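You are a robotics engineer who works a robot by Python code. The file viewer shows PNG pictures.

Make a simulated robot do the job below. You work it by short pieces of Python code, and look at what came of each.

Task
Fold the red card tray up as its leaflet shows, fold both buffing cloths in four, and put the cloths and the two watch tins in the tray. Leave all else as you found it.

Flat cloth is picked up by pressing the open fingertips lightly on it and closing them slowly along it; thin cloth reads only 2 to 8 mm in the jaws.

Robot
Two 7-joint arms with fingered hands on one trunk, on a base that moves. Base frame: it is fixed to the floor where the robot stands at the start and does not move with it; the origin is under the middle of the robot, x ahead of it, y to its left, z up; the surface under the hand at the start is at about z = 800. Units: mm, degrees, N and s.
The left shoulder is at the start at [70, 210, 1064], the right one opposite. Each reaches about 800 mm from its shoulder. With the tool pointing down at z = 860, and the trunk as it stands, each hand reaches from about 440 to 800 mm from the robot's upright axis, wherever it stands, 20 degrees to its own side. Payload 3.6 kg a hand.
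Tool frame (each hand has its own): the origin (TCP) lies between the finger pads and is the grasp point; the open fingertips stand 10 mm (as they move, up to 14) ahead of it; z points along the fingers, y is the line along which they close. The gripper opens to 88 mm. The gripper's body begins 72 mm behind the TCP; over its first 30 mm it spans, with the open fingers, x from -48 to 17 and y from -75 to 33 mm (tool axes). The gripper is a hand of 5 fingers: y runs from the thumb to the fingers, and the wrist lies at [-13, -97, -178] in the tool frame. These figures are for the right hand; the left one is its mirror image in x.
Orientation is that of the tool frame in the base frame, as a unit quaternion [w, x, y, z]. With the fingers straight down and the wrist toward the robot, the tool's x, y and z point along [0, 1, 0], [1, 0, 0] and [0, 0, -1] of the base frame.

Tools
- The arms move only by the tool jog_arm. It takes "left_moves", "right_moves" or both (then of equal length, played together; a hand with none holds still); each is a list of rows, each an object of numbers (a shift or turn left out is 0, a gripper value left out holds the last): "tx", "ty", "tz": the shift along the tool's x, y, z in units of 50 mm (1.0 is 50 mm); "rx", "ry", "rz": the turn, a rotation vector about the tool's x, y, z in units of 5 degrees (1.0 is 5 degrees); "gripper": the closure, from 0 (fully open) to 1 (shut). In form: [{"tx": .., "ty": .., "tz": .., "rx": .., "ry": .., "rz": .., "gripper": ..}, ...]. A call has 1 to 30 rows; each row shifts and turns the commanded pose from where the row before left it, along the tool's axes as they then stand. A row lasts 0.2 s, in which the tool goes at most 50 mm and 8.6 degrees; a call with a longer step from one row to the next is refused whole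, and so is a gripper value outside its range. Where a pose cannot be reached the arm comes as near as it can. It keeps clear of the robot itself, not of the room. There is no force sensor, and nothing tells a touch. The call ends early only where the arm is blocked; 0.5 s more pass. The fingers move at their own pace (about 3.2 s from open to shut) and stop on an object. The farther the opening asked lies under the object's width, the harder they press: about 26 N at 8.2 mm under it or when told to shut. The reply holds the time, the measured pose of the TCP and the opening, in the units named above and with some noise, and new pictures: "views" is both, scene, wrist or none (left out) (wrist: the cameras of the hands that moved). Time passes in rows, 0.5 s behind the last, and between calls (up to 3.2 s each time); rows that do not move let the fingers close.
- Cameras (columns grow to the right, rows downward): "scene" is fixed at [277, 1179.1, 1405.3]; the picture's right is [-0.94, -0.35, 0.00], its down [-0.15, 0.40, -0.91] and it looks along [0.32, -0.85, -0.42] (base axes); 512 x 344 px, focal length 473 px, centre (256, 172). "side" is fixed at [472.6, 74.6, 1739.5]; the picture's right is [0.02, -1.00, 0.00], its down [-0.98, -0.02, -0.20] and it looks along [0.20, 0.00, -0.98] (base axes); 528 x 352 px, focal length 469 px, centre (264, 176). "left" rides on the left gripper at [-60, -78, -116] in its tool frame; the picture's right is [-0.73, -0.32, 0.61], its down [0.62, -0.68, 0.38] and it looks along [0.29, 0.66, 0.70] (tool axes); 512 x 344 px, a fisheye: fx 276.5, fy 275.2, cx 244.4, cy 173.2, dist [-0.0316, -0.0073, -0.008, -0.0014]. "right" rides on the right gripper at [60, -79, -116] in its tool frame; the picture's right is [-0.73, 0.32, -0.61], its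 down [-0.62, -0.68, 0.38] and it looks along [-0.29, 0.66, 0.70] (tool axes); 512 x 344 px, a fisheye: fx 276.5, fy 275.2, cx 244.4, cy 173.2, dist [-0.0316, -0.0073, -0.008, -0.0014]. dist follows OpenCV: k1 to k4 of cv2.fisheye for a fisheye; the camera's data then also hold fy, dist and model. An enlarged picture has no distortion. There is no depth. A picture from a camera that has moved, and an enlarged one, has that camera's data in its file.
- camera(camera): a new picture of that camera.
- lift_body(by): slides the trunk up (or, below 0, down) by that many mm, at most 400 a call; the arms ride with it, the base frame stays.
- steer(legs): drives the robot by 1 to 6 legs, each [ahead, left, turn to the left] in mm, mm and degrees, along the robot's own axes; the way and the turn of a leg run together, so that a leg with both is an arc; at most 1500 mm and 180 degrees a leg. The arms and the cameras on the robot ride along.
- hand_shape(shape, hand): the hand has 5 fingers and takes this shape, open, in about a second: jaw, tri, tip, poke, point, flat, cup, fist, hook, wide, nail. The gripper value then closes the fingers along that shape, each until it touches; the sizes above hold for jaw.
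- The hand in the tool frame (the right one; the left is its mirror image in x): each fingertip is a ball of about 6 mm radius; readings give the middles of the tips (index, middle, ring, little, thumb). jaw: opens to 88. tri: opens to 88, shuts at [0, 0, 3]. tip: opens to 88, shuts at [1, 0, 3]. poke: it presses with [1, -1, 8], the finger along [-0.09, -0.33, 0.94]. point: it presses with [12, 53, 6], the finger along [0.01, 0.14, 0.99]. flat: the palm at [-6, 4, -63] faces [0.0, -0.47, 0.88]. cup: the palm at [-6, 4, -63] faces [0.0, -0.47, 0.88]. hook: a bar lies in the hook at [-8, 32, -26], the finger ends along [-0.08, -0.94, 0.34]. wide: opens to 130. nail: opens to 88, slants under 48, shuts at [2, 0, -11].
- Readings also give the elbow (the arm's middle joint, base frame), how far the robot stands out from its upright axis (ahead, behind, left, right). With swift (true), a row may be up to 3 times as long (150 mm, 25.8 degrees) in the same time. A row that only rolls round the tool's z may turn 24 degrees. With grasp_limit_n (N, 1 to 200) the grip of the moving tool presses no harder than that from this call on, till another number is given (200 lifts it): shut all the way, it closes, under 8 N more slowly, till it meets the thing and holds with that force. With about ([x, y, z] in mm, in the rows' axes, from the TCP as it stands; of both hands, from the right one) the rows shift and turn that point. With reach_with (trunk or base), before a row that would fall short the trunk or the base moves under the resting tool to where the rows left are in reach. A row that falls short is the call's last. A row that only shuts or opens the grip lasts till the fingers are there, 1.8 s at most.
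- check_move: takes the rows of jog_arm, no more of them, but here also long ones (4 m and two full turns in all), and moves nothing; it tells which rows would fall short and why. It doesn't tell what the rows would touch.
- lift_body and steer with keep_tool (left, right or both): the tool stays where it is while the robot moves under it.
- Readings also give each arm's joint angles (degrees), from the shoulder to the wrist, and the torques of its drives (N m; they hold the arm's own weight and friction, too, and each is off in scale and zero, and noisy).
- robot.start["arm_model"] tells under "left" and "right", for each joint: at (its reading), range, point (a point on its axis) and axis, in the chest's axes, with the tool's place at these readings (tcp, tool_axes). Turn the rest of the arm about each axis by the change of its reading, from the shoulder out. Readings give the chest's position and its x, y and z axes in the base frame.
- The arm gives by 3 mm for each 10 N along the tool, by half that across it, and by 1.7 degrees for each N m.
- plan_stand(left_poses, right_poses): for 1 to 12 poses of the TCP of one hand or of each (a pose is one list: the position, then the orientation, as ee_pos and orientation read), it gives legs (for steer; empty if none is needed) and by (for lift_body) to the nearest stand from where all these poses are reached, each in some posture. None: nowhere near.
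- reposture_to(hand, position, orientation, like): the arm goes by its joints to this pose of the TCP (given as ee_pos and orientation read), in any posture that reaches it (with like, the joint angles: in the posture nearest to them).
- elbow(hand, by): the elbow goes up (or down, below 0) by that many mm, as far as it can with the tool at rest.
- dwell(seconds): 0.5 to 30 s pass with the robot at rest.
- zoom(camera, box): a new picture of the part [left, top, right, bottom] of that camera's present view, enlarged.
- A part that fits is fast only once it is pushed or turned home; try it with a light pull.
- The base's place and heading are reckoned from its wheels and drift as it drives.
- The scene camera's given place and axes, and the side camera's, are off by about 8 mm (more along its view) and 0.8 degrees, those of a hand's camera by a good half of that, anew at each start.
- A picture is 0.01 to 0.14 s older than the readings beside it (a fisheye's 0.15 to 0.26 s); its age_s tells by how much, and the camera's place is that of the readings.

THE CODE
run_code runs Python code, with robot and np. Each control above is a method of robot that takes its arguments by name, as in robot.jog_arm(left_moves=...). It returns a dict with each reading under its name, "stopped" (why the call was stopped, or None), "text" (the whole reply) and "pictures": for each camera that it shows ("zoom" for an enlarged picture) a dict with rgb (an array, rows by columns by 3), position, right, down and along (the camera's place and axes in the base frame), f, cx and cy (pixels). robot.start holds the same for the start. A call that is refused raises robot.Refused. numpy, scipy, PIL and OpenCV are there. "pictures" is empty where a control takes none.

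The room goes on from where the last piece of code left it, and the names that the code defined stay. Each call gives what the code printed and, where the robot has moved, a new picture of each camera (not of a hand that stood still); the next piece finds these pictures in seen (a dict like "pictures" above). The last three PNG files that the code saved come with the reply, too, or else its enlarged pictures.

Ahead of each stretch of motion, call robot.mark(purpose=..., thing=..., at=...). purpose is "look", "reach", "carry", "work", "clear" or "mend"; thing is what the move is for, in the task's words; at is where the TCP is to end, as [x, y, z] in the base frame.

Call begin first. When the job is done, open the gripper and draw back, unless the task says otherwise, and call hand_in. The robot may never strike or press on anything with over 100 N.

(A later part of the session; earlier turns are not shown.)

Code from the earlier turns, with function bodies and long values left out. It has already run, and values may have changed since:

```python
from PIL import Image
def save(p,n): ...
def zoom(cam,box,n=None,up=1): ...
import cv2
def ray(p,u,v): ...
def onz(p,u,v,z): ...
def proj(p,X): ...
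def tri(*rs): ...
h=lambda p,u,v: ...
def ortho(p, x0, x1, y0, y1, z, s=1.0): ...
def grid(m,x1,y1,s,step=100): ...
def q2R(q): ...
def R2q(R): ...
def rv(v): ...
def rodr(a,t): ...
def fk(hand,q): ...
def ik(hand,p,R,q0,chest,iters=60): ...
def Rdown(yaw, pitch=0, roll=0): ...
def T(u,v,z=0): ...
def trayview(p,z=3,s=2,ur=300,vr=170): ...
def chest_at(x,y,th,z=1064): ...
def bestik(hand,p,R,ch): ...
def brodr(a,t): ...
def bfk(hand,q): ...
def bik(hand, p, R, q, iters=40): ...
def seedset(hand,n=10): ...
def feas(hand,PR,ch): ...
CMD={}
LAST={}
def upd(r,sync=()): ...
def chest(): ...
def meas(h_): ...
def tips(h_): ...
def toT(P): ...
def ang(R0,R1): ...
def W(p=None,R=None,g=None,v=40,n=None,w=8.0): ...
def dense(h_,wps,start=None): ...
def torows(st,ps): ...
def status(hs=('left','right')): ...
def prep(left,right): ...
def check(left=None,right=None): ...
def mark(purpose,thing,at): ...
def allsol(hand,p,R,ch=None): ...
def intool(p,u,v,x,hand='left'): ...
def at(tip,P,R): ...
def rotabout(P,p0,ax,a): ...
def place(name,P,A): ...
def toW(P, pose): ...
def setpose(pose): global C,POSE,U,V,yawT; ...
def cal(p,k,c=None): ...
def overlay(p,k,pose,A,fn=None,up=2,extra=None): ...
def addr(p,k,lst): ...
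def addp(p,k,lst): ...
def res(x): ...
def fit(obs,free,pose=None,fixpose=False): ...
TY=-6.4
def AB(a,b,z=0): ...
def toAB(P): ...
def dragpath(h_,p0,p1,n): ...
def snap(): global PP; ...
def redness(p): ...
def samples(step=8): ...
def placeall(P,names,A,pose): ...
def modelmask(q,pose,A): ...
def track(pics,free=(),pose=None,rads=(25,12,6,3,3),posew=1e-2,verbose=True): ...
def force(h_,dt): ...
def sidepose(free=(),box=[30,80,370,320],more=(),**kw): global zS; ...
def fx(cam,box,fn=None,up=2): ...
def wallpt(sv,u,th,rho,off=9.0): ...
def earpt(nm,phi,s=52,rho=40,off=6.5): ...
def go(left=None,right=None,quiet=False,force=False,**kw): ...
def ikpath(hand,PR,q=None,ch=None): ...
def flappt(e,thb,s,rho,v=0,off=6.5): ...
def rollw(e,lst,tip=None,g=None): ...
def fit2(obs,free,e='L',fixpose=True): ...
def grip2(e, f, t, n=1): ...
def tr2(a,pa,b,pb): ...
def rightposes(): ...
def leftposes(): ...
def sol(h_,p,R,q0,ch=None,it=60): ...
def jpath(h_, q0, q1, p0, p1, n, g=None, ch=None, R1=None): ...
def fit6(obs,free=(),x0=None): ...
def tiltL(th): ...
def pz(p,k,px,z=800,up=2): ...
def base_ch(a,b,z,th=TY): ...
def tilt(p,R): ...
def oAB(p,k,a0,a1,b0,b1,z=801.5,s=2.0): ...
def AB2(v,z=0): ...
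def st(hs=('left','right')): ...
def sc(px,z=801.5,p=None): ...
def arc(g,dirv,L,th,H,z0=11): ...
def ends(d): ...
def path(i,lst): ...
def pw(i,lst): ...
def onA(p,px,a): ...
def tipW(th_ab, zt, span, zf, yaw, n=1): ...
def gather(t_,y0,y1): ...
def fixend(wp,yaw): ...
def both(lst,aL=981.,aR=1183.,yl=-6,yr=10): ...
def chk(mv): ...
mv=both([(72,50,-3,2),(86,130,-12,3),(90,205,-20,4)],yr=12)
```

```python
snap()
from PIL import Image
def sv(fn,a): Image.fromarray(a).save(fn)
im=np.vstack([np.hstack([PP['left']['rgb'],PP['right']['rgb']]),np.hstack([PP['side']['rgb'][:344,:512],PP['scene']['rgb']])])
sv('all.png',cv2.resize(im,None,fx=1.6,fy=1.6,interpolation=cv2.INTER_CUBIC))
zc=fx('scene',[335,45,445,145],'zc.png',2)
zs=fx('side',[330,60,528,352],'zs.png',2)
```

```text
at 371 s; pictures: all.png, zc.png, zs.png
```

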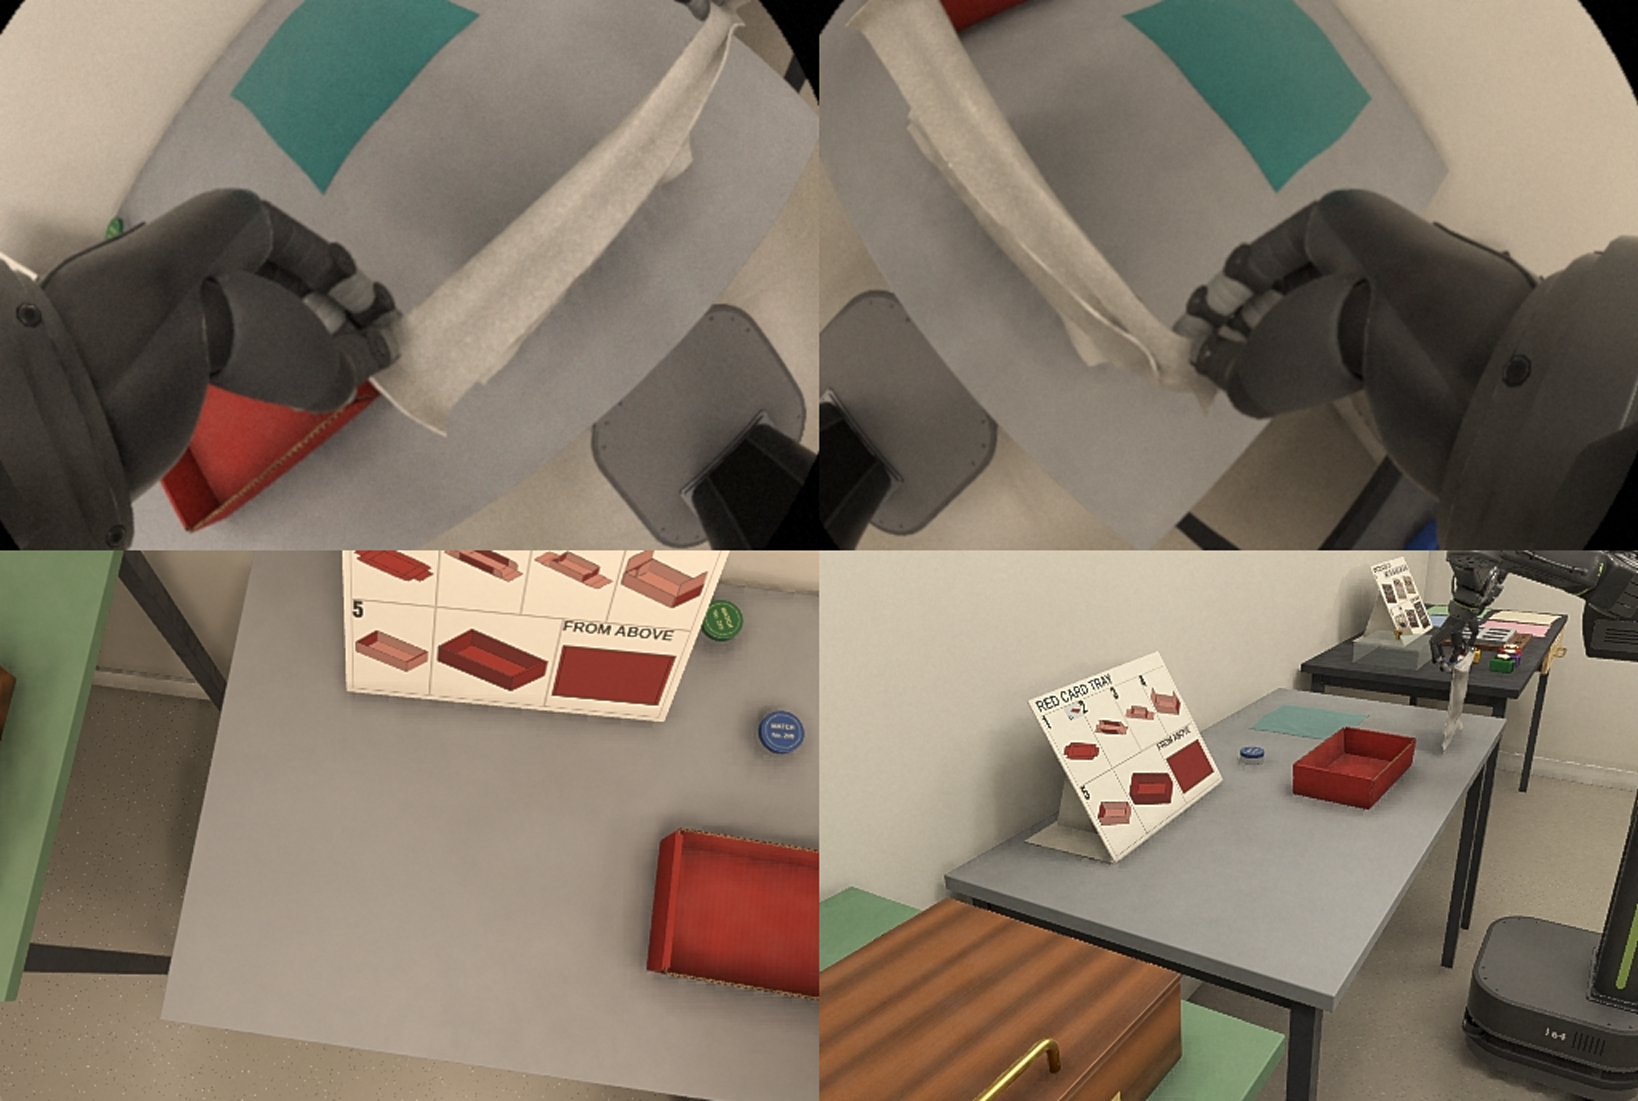

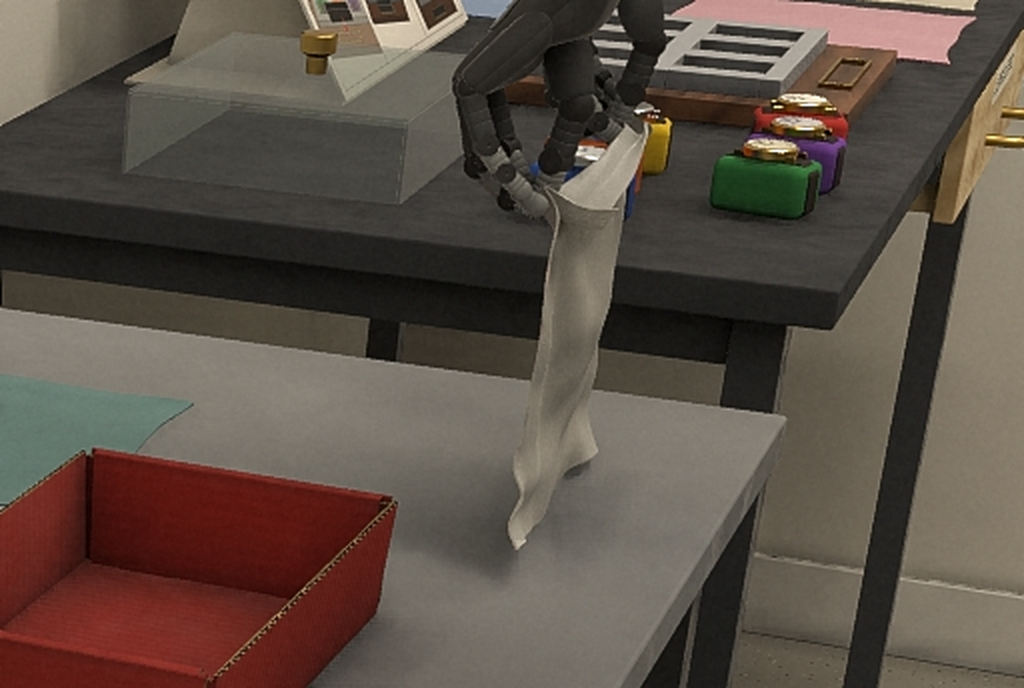

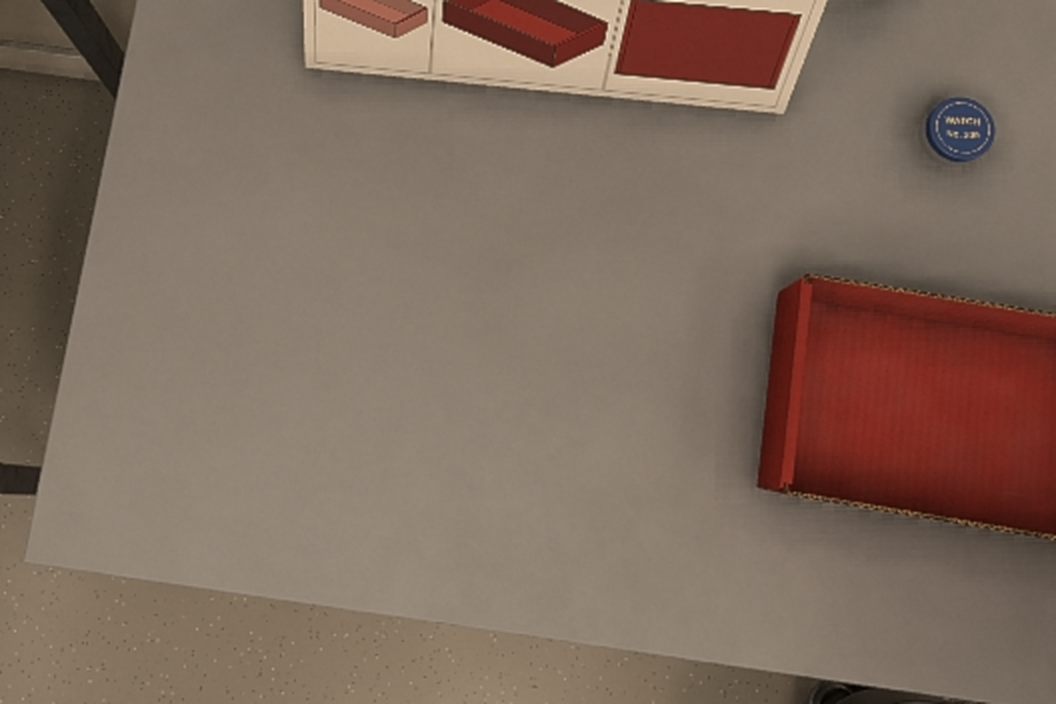

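```python
mark('work','cream buffing cloth',AB(1183,205,105))
mv=both([(115,194,-20,2),(152,163,-14,3),(205,105,-4,4)])
print(chk(mv))
go(**mv,quiet=True); st()
snap()
zc=fx('scene',[335,45,445,145],'zc.png',2)
ol=oAB(PP['left'],'left',900,1280,30,330,801.5,2); orr=oAB(PP['right'],'right',900,1280,30,330,801.5,2)
sv('o.png',np.hstack([ol,orr]))
```

```text
9 rows: every row is in reach
left AB [982.3 204.4 105.8] dev [-0.8 -1.3  0.8] w 0.3 tips [[988.4, 214.1, 101.6], [973.7, 211.1, 102.7], [959.8, 208.2, 105.6], [983.7, 208.5, 107.7]]
right AB [1184.2  204.6  105.5] dev [-0.6 -1.1  0.5] w 2.5 tips [[1175.2, 211.0, 102.8], [1191.6, 215.4, 101.0], [1206.4, 210.2, 104.3], [1184.6, 208.9, 107.6]]
at 374 s; pictures: scene, right, left, side, zc.png, o.png
```

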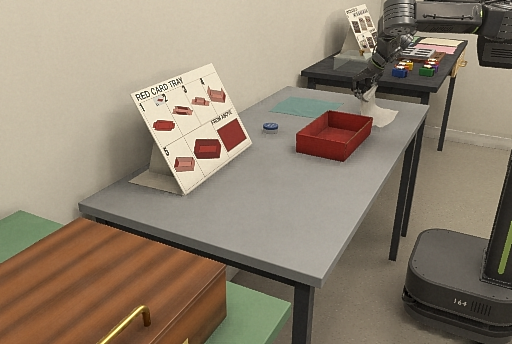

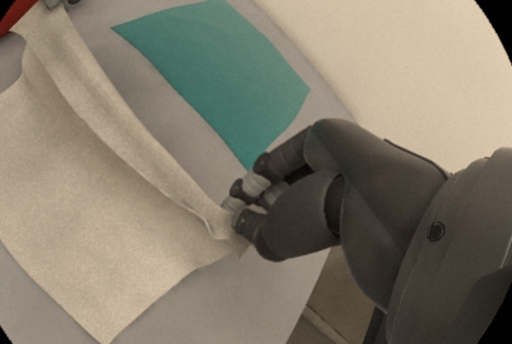

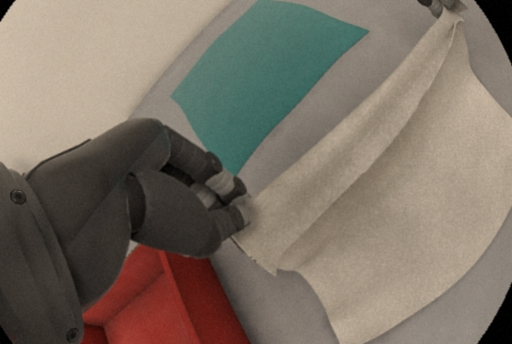

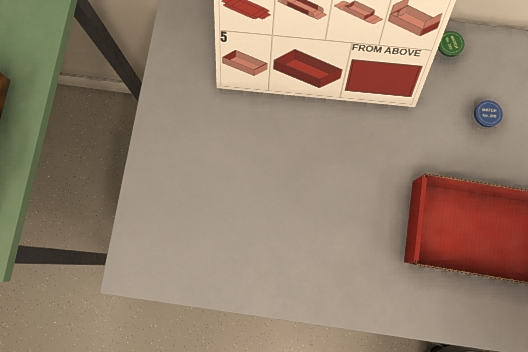

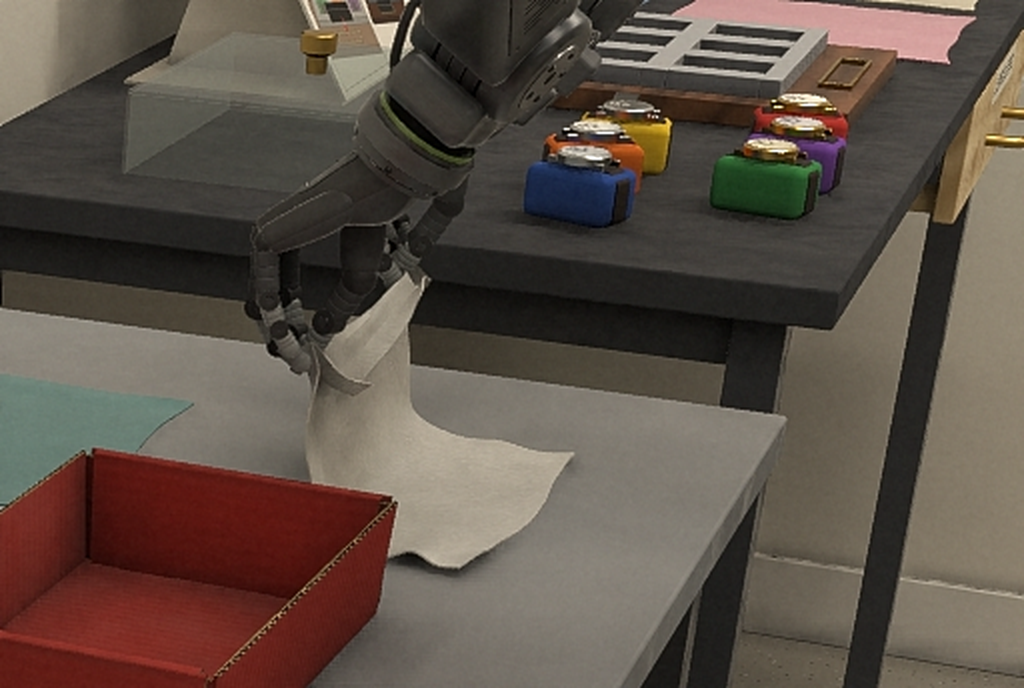

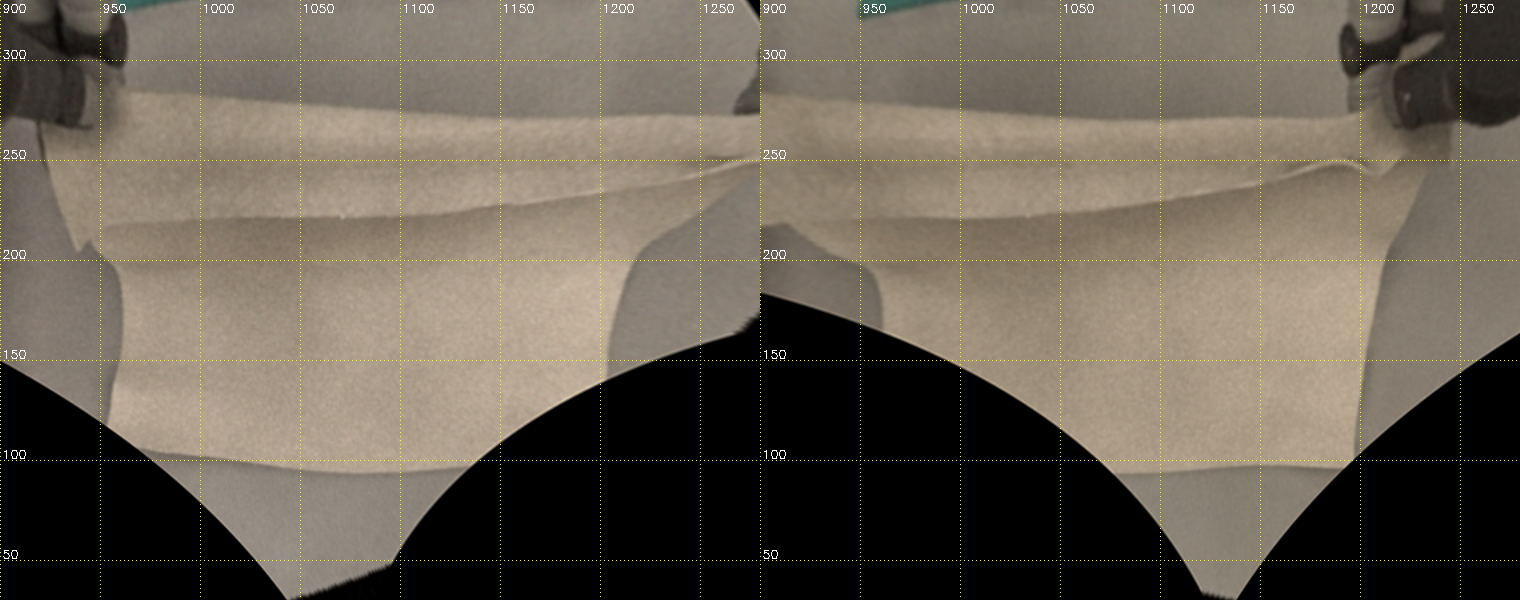

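```python
mark('work','cream buffing cloth',AB(1181,140,18))
mv=both([(212,84,0,2),(188,60,0,2),(160,36,0,2),(142,18,0,2)],aL=980,aR=1181)
print(chk(mv))
go(**mv,quiet=True); st()
snap()
zc=fx('scene',[345,80,435,140],'zc.png',2)
ol=oAB(PP['left'],'left',900,1280,30,280,804,2); orr=oAB(PP['right'],'right',900,1280,30,280,804,2)
sv('o.png',np.hstack([ol,orr]))
```

```text
8 rows: every row is in reach
left AB [980.9 142.   19. ] dev [-0.1 -0.9  1. ] w 0.3 tips [[987.0, 152.0, 15.6], [972.3, 149.0, 16.3], [958.4, 145.8, 18.9], [982.2, 146.0, 21.2]]
right AB [1182.2  141.2   18.9] dev [-1.  -1.1  0.9] w 2.5 tips [[1173.2, 147.8, 16.7], [1189.6, 152.2, 15.1], [1204.5, 146.9, 17.7], [1182.7, 145.3, 21.3]]
at 377 s; pictures: scene, right, left, side, zc.png, o.png
```

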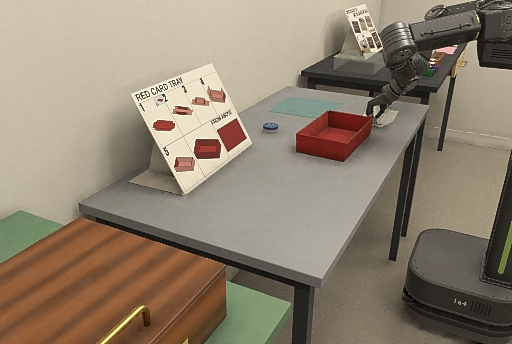

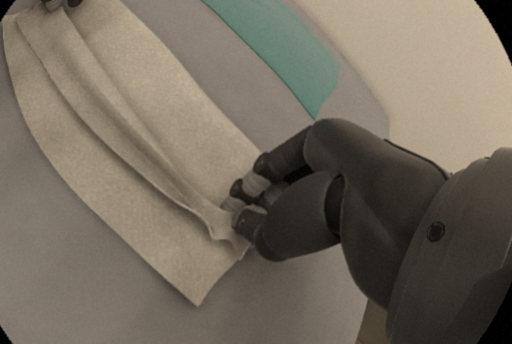

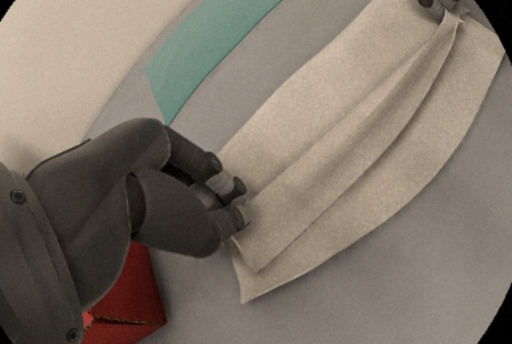

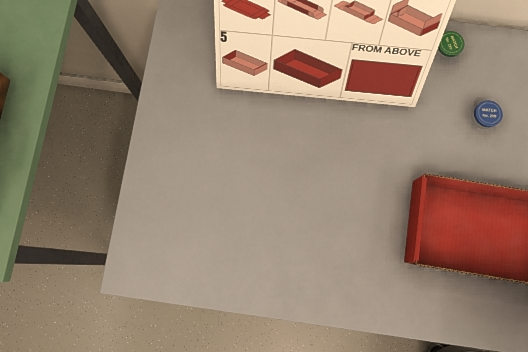

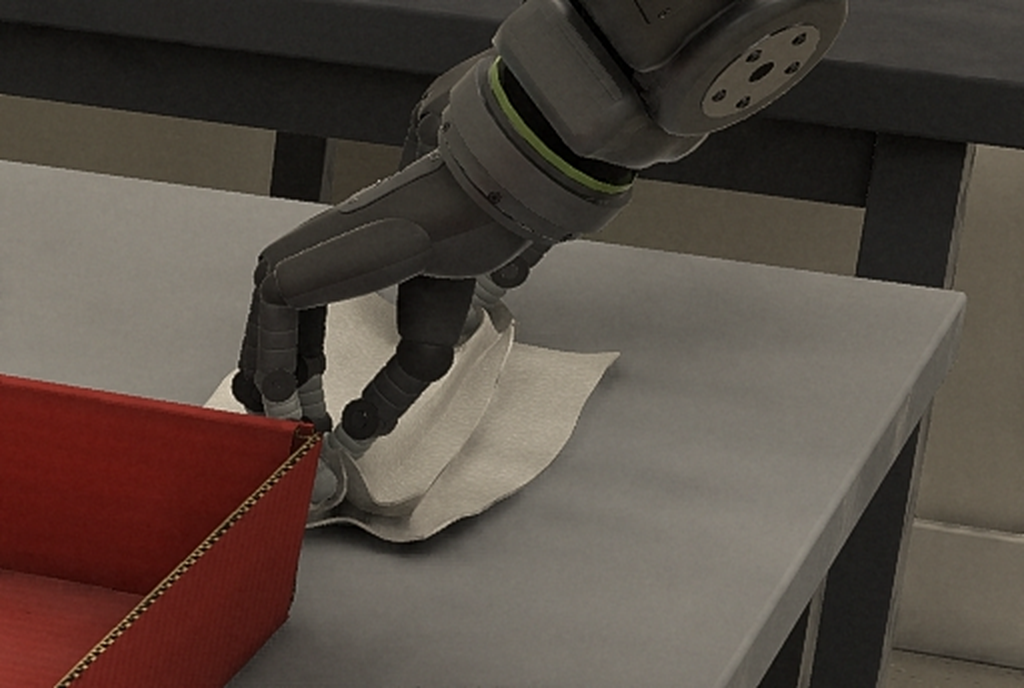

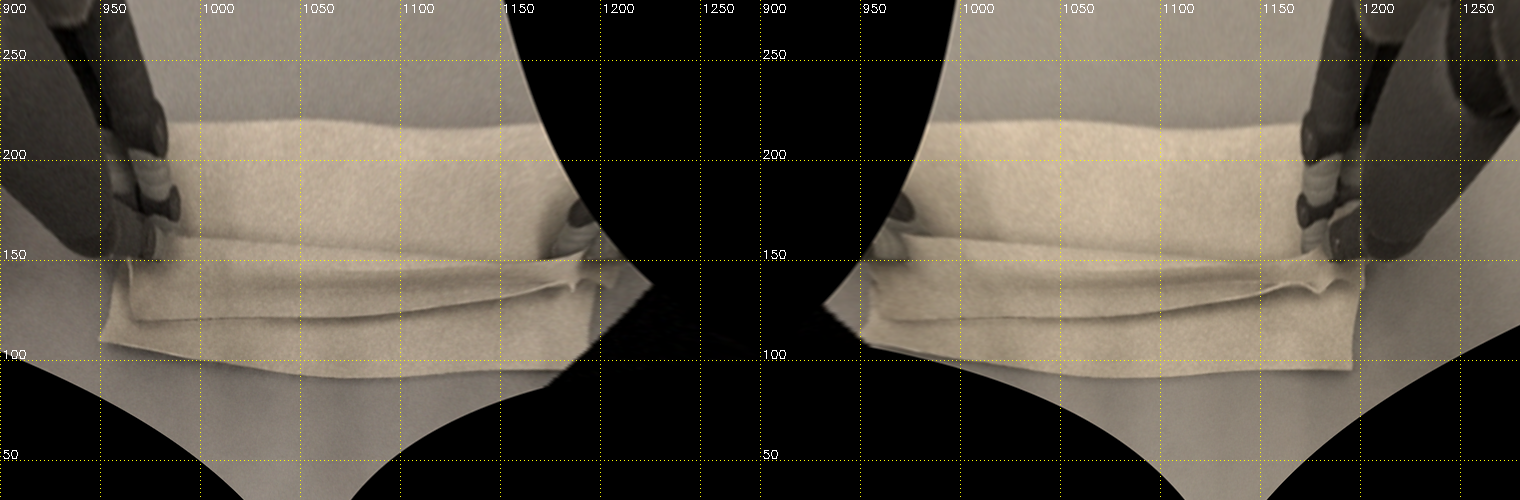

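```python
def finW(f_ab,zf,span,zt,yaw,n=1):
    d=np.array([-np.sin(np.radians(yaw)),np.cos(np.radians(yaw))])
    return tipW(np.array(f_ab)-d*span,zt,span,zf,yaw,n)
def release(f_ab,yaw,z0=10.0,S=62):
    w=[W(AB(f_ab[0],f_ab[1]-6.5,z0+2.5),Rdown(TY+yaw,1),n=2)]
    return w+[finW(f_ab,z0+.5,20,z0+.8,yaw,3),finW(f_ab,z0-.5,40,z0+.2,yaw,5),finW(f_ab,z0-.8,S,z0+.2,yaw,5),W(n=2)]
wl=release((980.5,150),-6); wr=release((1181,148),8)
for w in wl+wr:
    if w['p'] is not None: print(toAB(w['p']).round(1),w['g'])
mark('clear','cream buffing cloth',AB(1183,125,75))
wl+=[W(wl[-2]['p']+[0,0,65],n=3)]; wr+=[W(wr[-2]['p']+[0,0,65],n=3)]
print(chk(dict(left=wl,right=wr)))
```

```text
[980.5 143.5  12.5] None
[979.4 140.   12.8] 0.9195402298850575
[978.4 130.1  12. ] 0.6896551724137931
[977.3 119.2  11.9] 0.4367816091954023
[1181.   141.5   12.5] None
[1182.4  138.    12.8] 0.9195402298850575
[1183.8  128.2   12. ] 0.6896551724137931
[1185.3  117.3   11.9] 0.4367816091954023
20 rows: every row is in reach
at 377 s; pictures: scene, side
```

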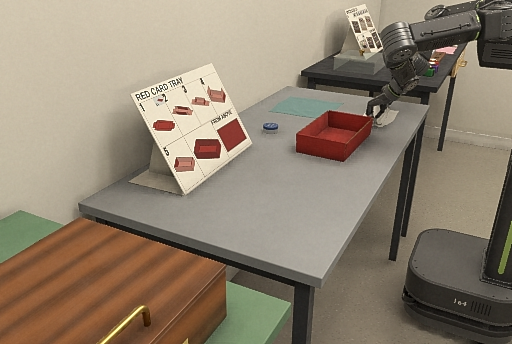

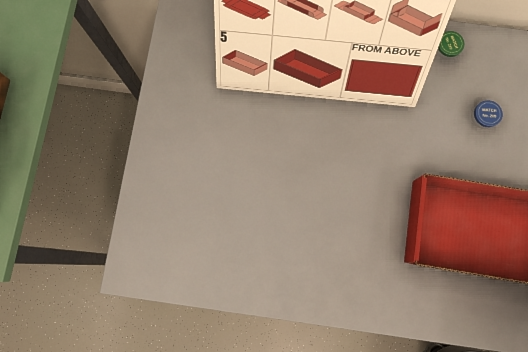

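```python
def release(f_ab,yaw,z0=10.0,S=62):
    w=[W(AB(f_ab[0],f_ab[1]-6.5,z0+1.8),Rdown(TY+yaw,1),n=2)]
    return w+[finW(f_ab,z0-.6,20,z0+.3,yaw,3),finW(f_ab,z0-1.2,40,z0-.2,yaw,5),finW(f_ab,z0-1.4,S,z0-.2,yaw,5),W(n=2)]
wl=release((980.5,150),-6); wr=release((1181,148),8)
wl+=[W(wl[-2]['p']+[0,0,70],n=3)]; wr+=[W(wr[-2]['p']+[0,0,70],n=3)]
mark('clear','cream buffing cloth',wr[-1]['p'])
go(left=wl,right=wr,quiet=True); st()
snap()
zc=fx('scene',[345,80,435,140],'zc.png',2)
ol=oAB(PP['left'],'left',900,1280,30,280,804,2); orr=oAB(PP['right'],'right',900,1280,30,280,804,2)
sv('o.png',np.hstack([ol,orr]))
```

```text
left AB [978.  118.6  82. ] dev [-0.7 -0.6  0.6] w 47.7 tips [[986.3, 147.8, 79.1], [970.8, 150.4, 79.6], [958.4, 151.6, 81.7], [975.5, 88.1, 80.6]]
right AB [1186.7  116.9   82. ] dev [-0.5 -1.3  0.6] w 50.2 tips [[1177.6, 145.3, 79.0], [1190.9, 149.4, 78.2], [1206.0, 150.8, 82.1], [1191.5, 85.7, 79.1]]
at 382 s; pictures: scene, right, left, side, zc.png, o.png
```

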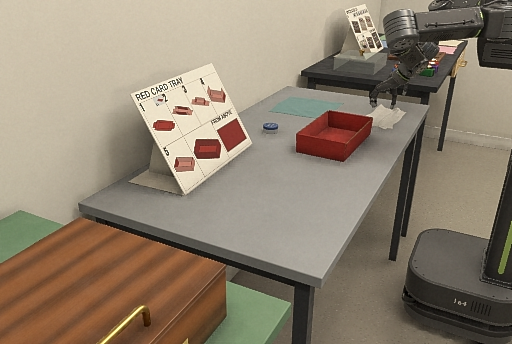

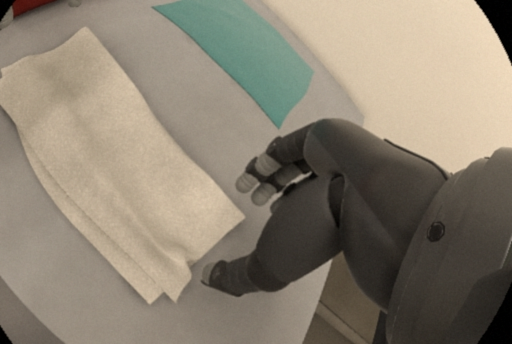

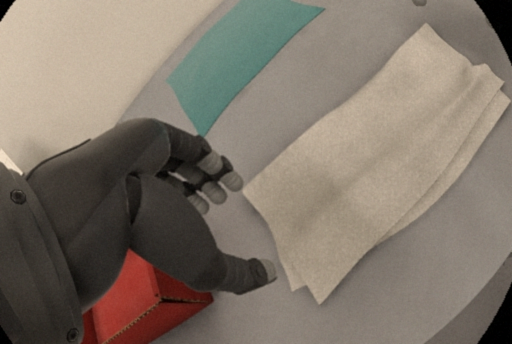

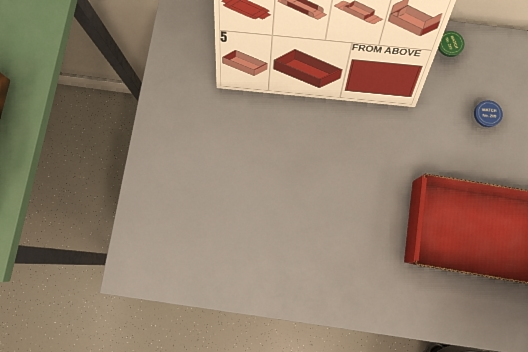

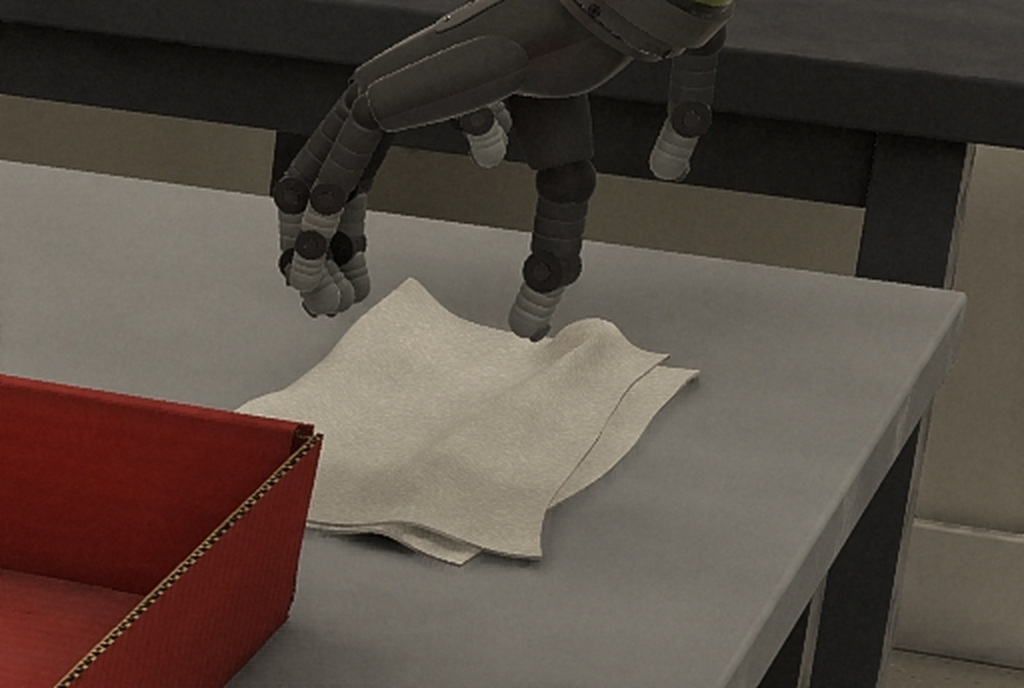

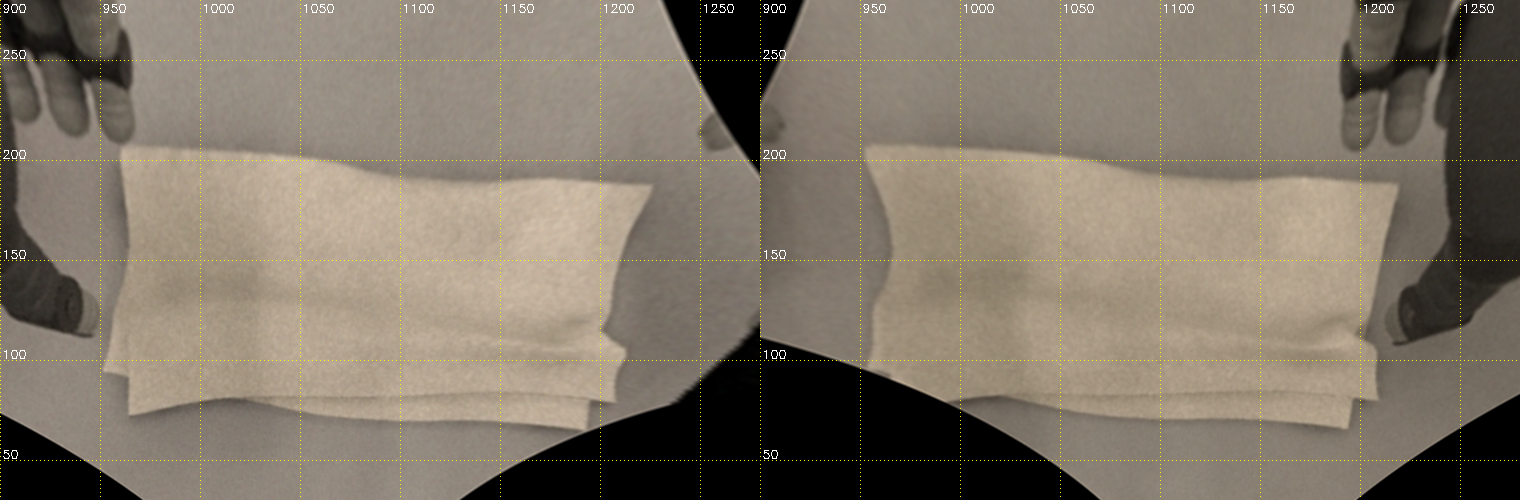

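```python
def dirv(yaw): return np.array([-np.sin(np.radians(yaw)),np.cos(np.radians(yaw))])
def midW(c_ab,z,span,yaw,n=1,dz=0):
    return tipW(np.array(c_ab)-dirv(yaw)*span/2,z,span,z+dz,yaw,n)
c2=np.array([1082.,128.]); y2=86
w0=midW(c2,40,82,y2,10)
pin=[midW(c2,14,82,y2,2),midW(c2,8.4,82,y2,2),midW(c2,8.4,50,y2,7),midW(c2,8.8,20,y2,7)]
pin+=[W(AB(*c2,11.2),Rdown(TY+y2,1),g=1.0,n=3),W(n=2)]
lift=[W(AB(*c2,45),n=3),W(AB(c2[0]+8,c2[1],85),n=2),W(AB(1125,130,118),Rdown(TY+90,0),n=2)]
lay=[W(AB(1095,130,96),n=2),W(AB(1045,130,58),Rdown(TY+90,-8),n=3),W(AB(995,130,26),Rdown(TY+90,-20),n=3)]
print(chk(dict(right=[w0]+pin+lift+lay)))
print(chk(dict(left=[W(AB(925,125,120),n=10)],right=[w0])))
print({k:np.round(LAST[k],0) for k in LAST if 'joint' in k or 'elbow' in k})
```

```text
48 rows: every row is in reach
10 rows: every row is in reach
{'left_joint angles': array([  90.,   39., -126.,  132.,   24.,  -72.,  109.]), 'left_joint torques': array([11., -0.,  5.,  1., -0., -0.,  0.]), 'left_elbow': array([ 381., -303., 1199.]), 'right_joint angles': array([  84.,   42., -120.,  132.,   24.,  -72.,  101.]), 'right_joint torques': array([12.,  1.,  5.,  0., -0.,  0.,  0.]), 'right_elbow': array([  276., -1080.,  1179.]), "left joints allow a turn about the tool's z of": array([ 60., -70.]), "right joints allow a turn about the tool's z of": array([ 10., -60.])}
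at 382 s; pictures: scene, side
```

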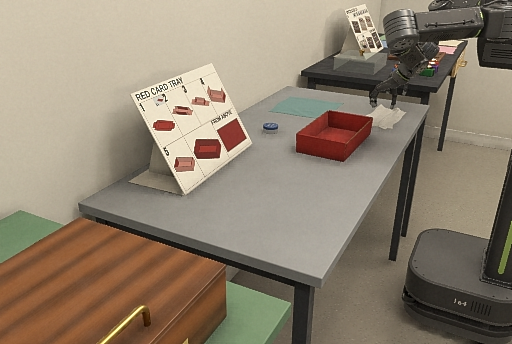

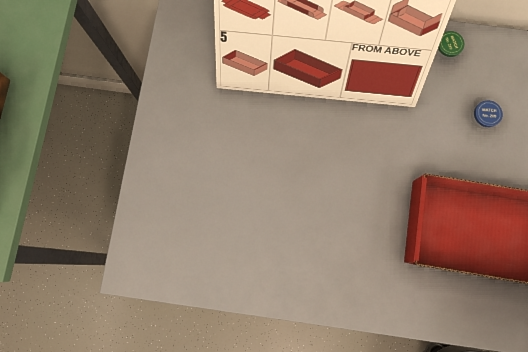

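```python
mark('reach','cream buffing cloth',w0['p'])
go(left=[W(AB(865,135,150),n=10)],right=[w0],quiet=True); st()
snap()
ol=oAB(PP['left'],'left',900,1280,30,280,804,2); orr=oAB(PP['right'],'right',900,1280,30,280,804,2)
sv('o.png',np.hstack([ol,orr]))
```

```text
left AB [865.7 135.1 151.3] dev [ 0.1 -0.7  1.3] w 47.7 tips [[874.1, 164.4, 148.4], [858.6, 167.0, 148.9], [846.1, 168.2, 151.0], [863.3, 104.7, 149.9]]
right AB [1083.   127.6   43.4] dev [-0.5 -0.9  1.2] w 71.0 tips [[1042.7, 125.1, 39.5], [1043.9, 139.8, 39.5], [1043.5, 153.5, 43.1], [1124.0, 124.9, 39.6]]
at 385 s; pictures: scene, right, left, side, o.png
```

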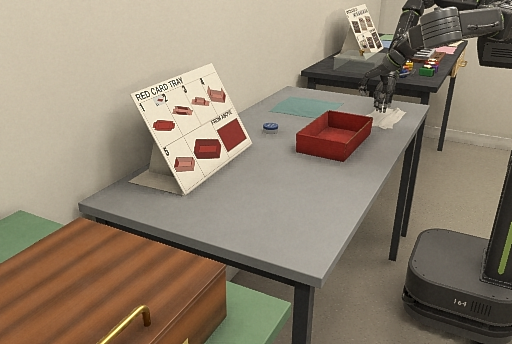

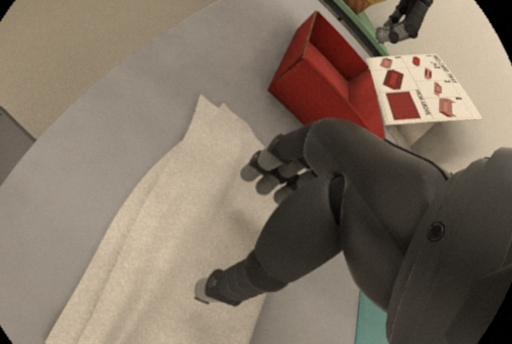

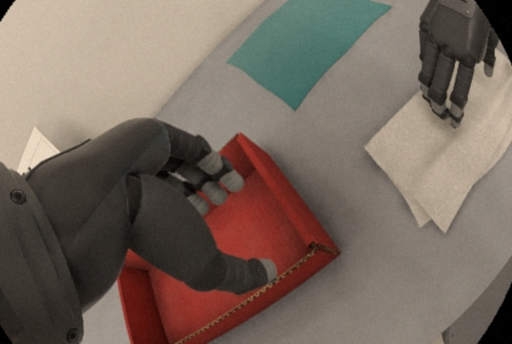

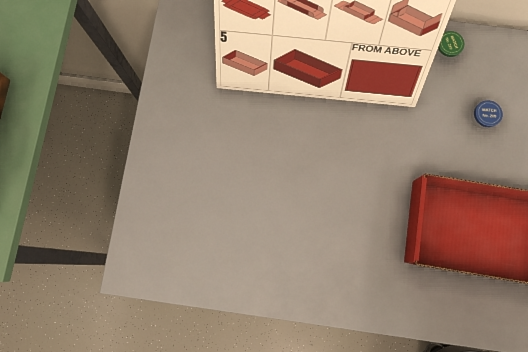

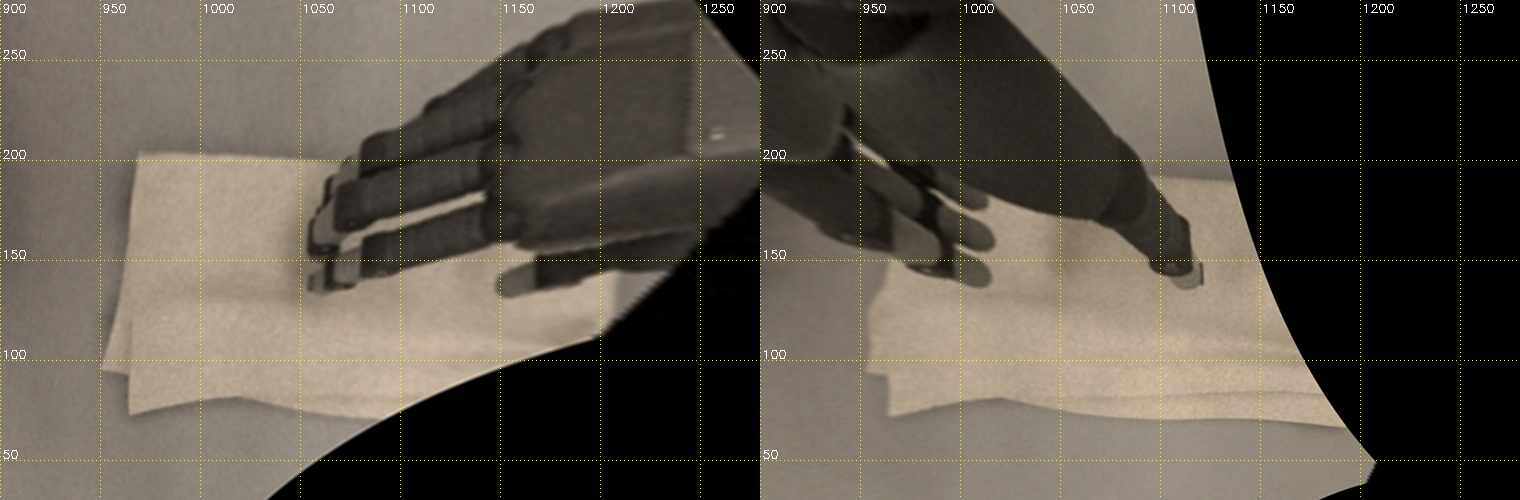

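```python
pin=[midW(c2,14,82,y2,2),midW(c2,8.9,82,y2,2),midW(c2,8.9,50,y2,7),midW(c2,9.0,20,y2,7)]
pin+=[W(AB(*c2,11.0),Rdown(TY+y2,1),g=1.0,n=3),W(n=2)]
mark('reach','cream buffing cloth',AB(*c2,11))
go(right=pin,quiet=True); st(('right',))
snap()
zc=fx('scene',[355,85,425,135],'zc.png',2)
zl=fx('left',[340,20,512,250],'zl.png',2)
```

```text
right AB [1083.2  126.7   11.8] dev [-1.4 -1.1  0.8] w 0.0 tips [[1080.4, 121.1, 8.0], [1082.8, 135.5, 9.1], [1086.7, 149.7, 11.3], [1078.9, 128.1, 11.6]]
at 392 s; pictures: scene, right, side, zc.png, zl.png
```

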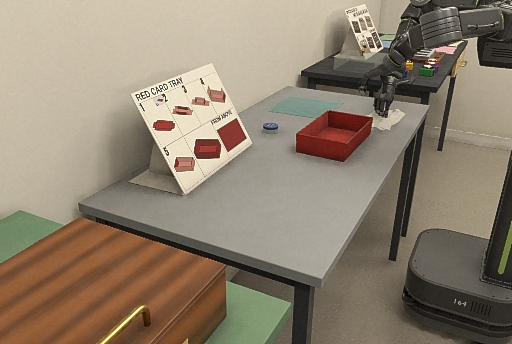

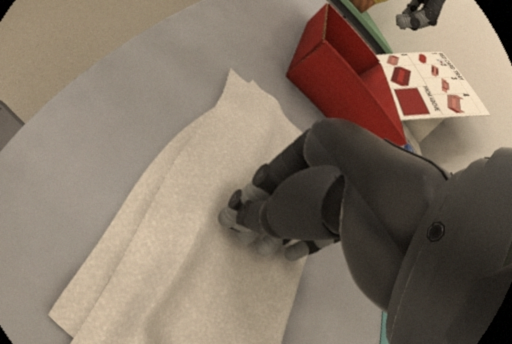

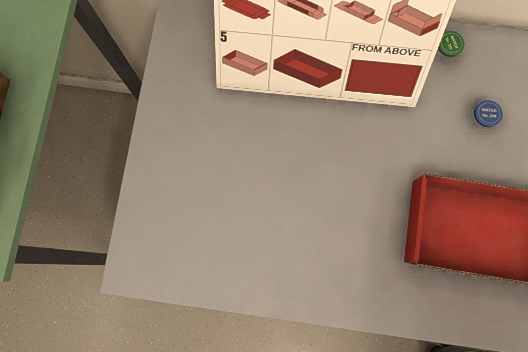

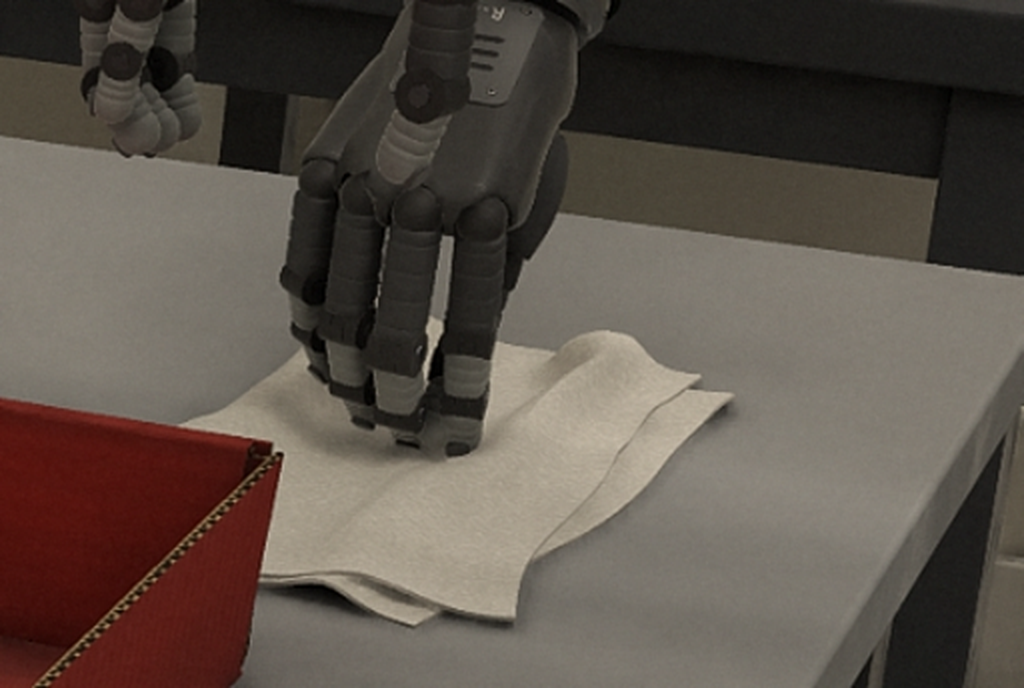

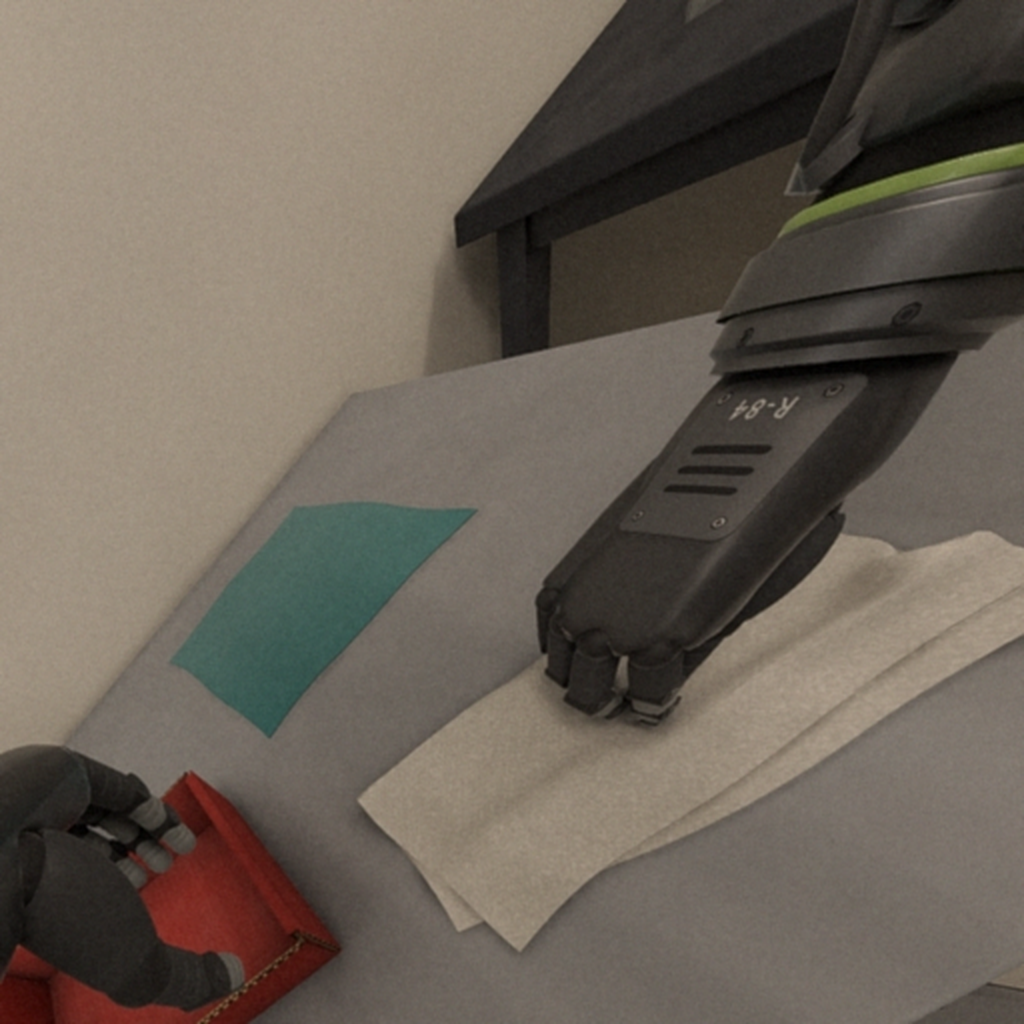

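```python
ol=oAB(PP['left'],'left',900,1300,30,280,804,2); orr=oAB(PP['right'],'right',900,1300,30,280,804,2)
sv('o.png',np.hstack([ol,orr]))
print(np.round(tips('right'),1)); print(LAST['right_joint torques'])
zr=fx('right',[130,130,330,300],'zr.png',2)
```

```text
[[ 420.9 -692.2  808. ]
 [ 434.9 -696.1  809.1]
 [ 448.7 -701.6  811.3]
 [ 462.2 -702.5  822.4]
 [ 428.1 -691.5  811.6]]
[14.87, 0.02, 3.71, -1.76, 0.1, 0.56, 0.36]
at 394 s; pictures: o.png, zr.png
```

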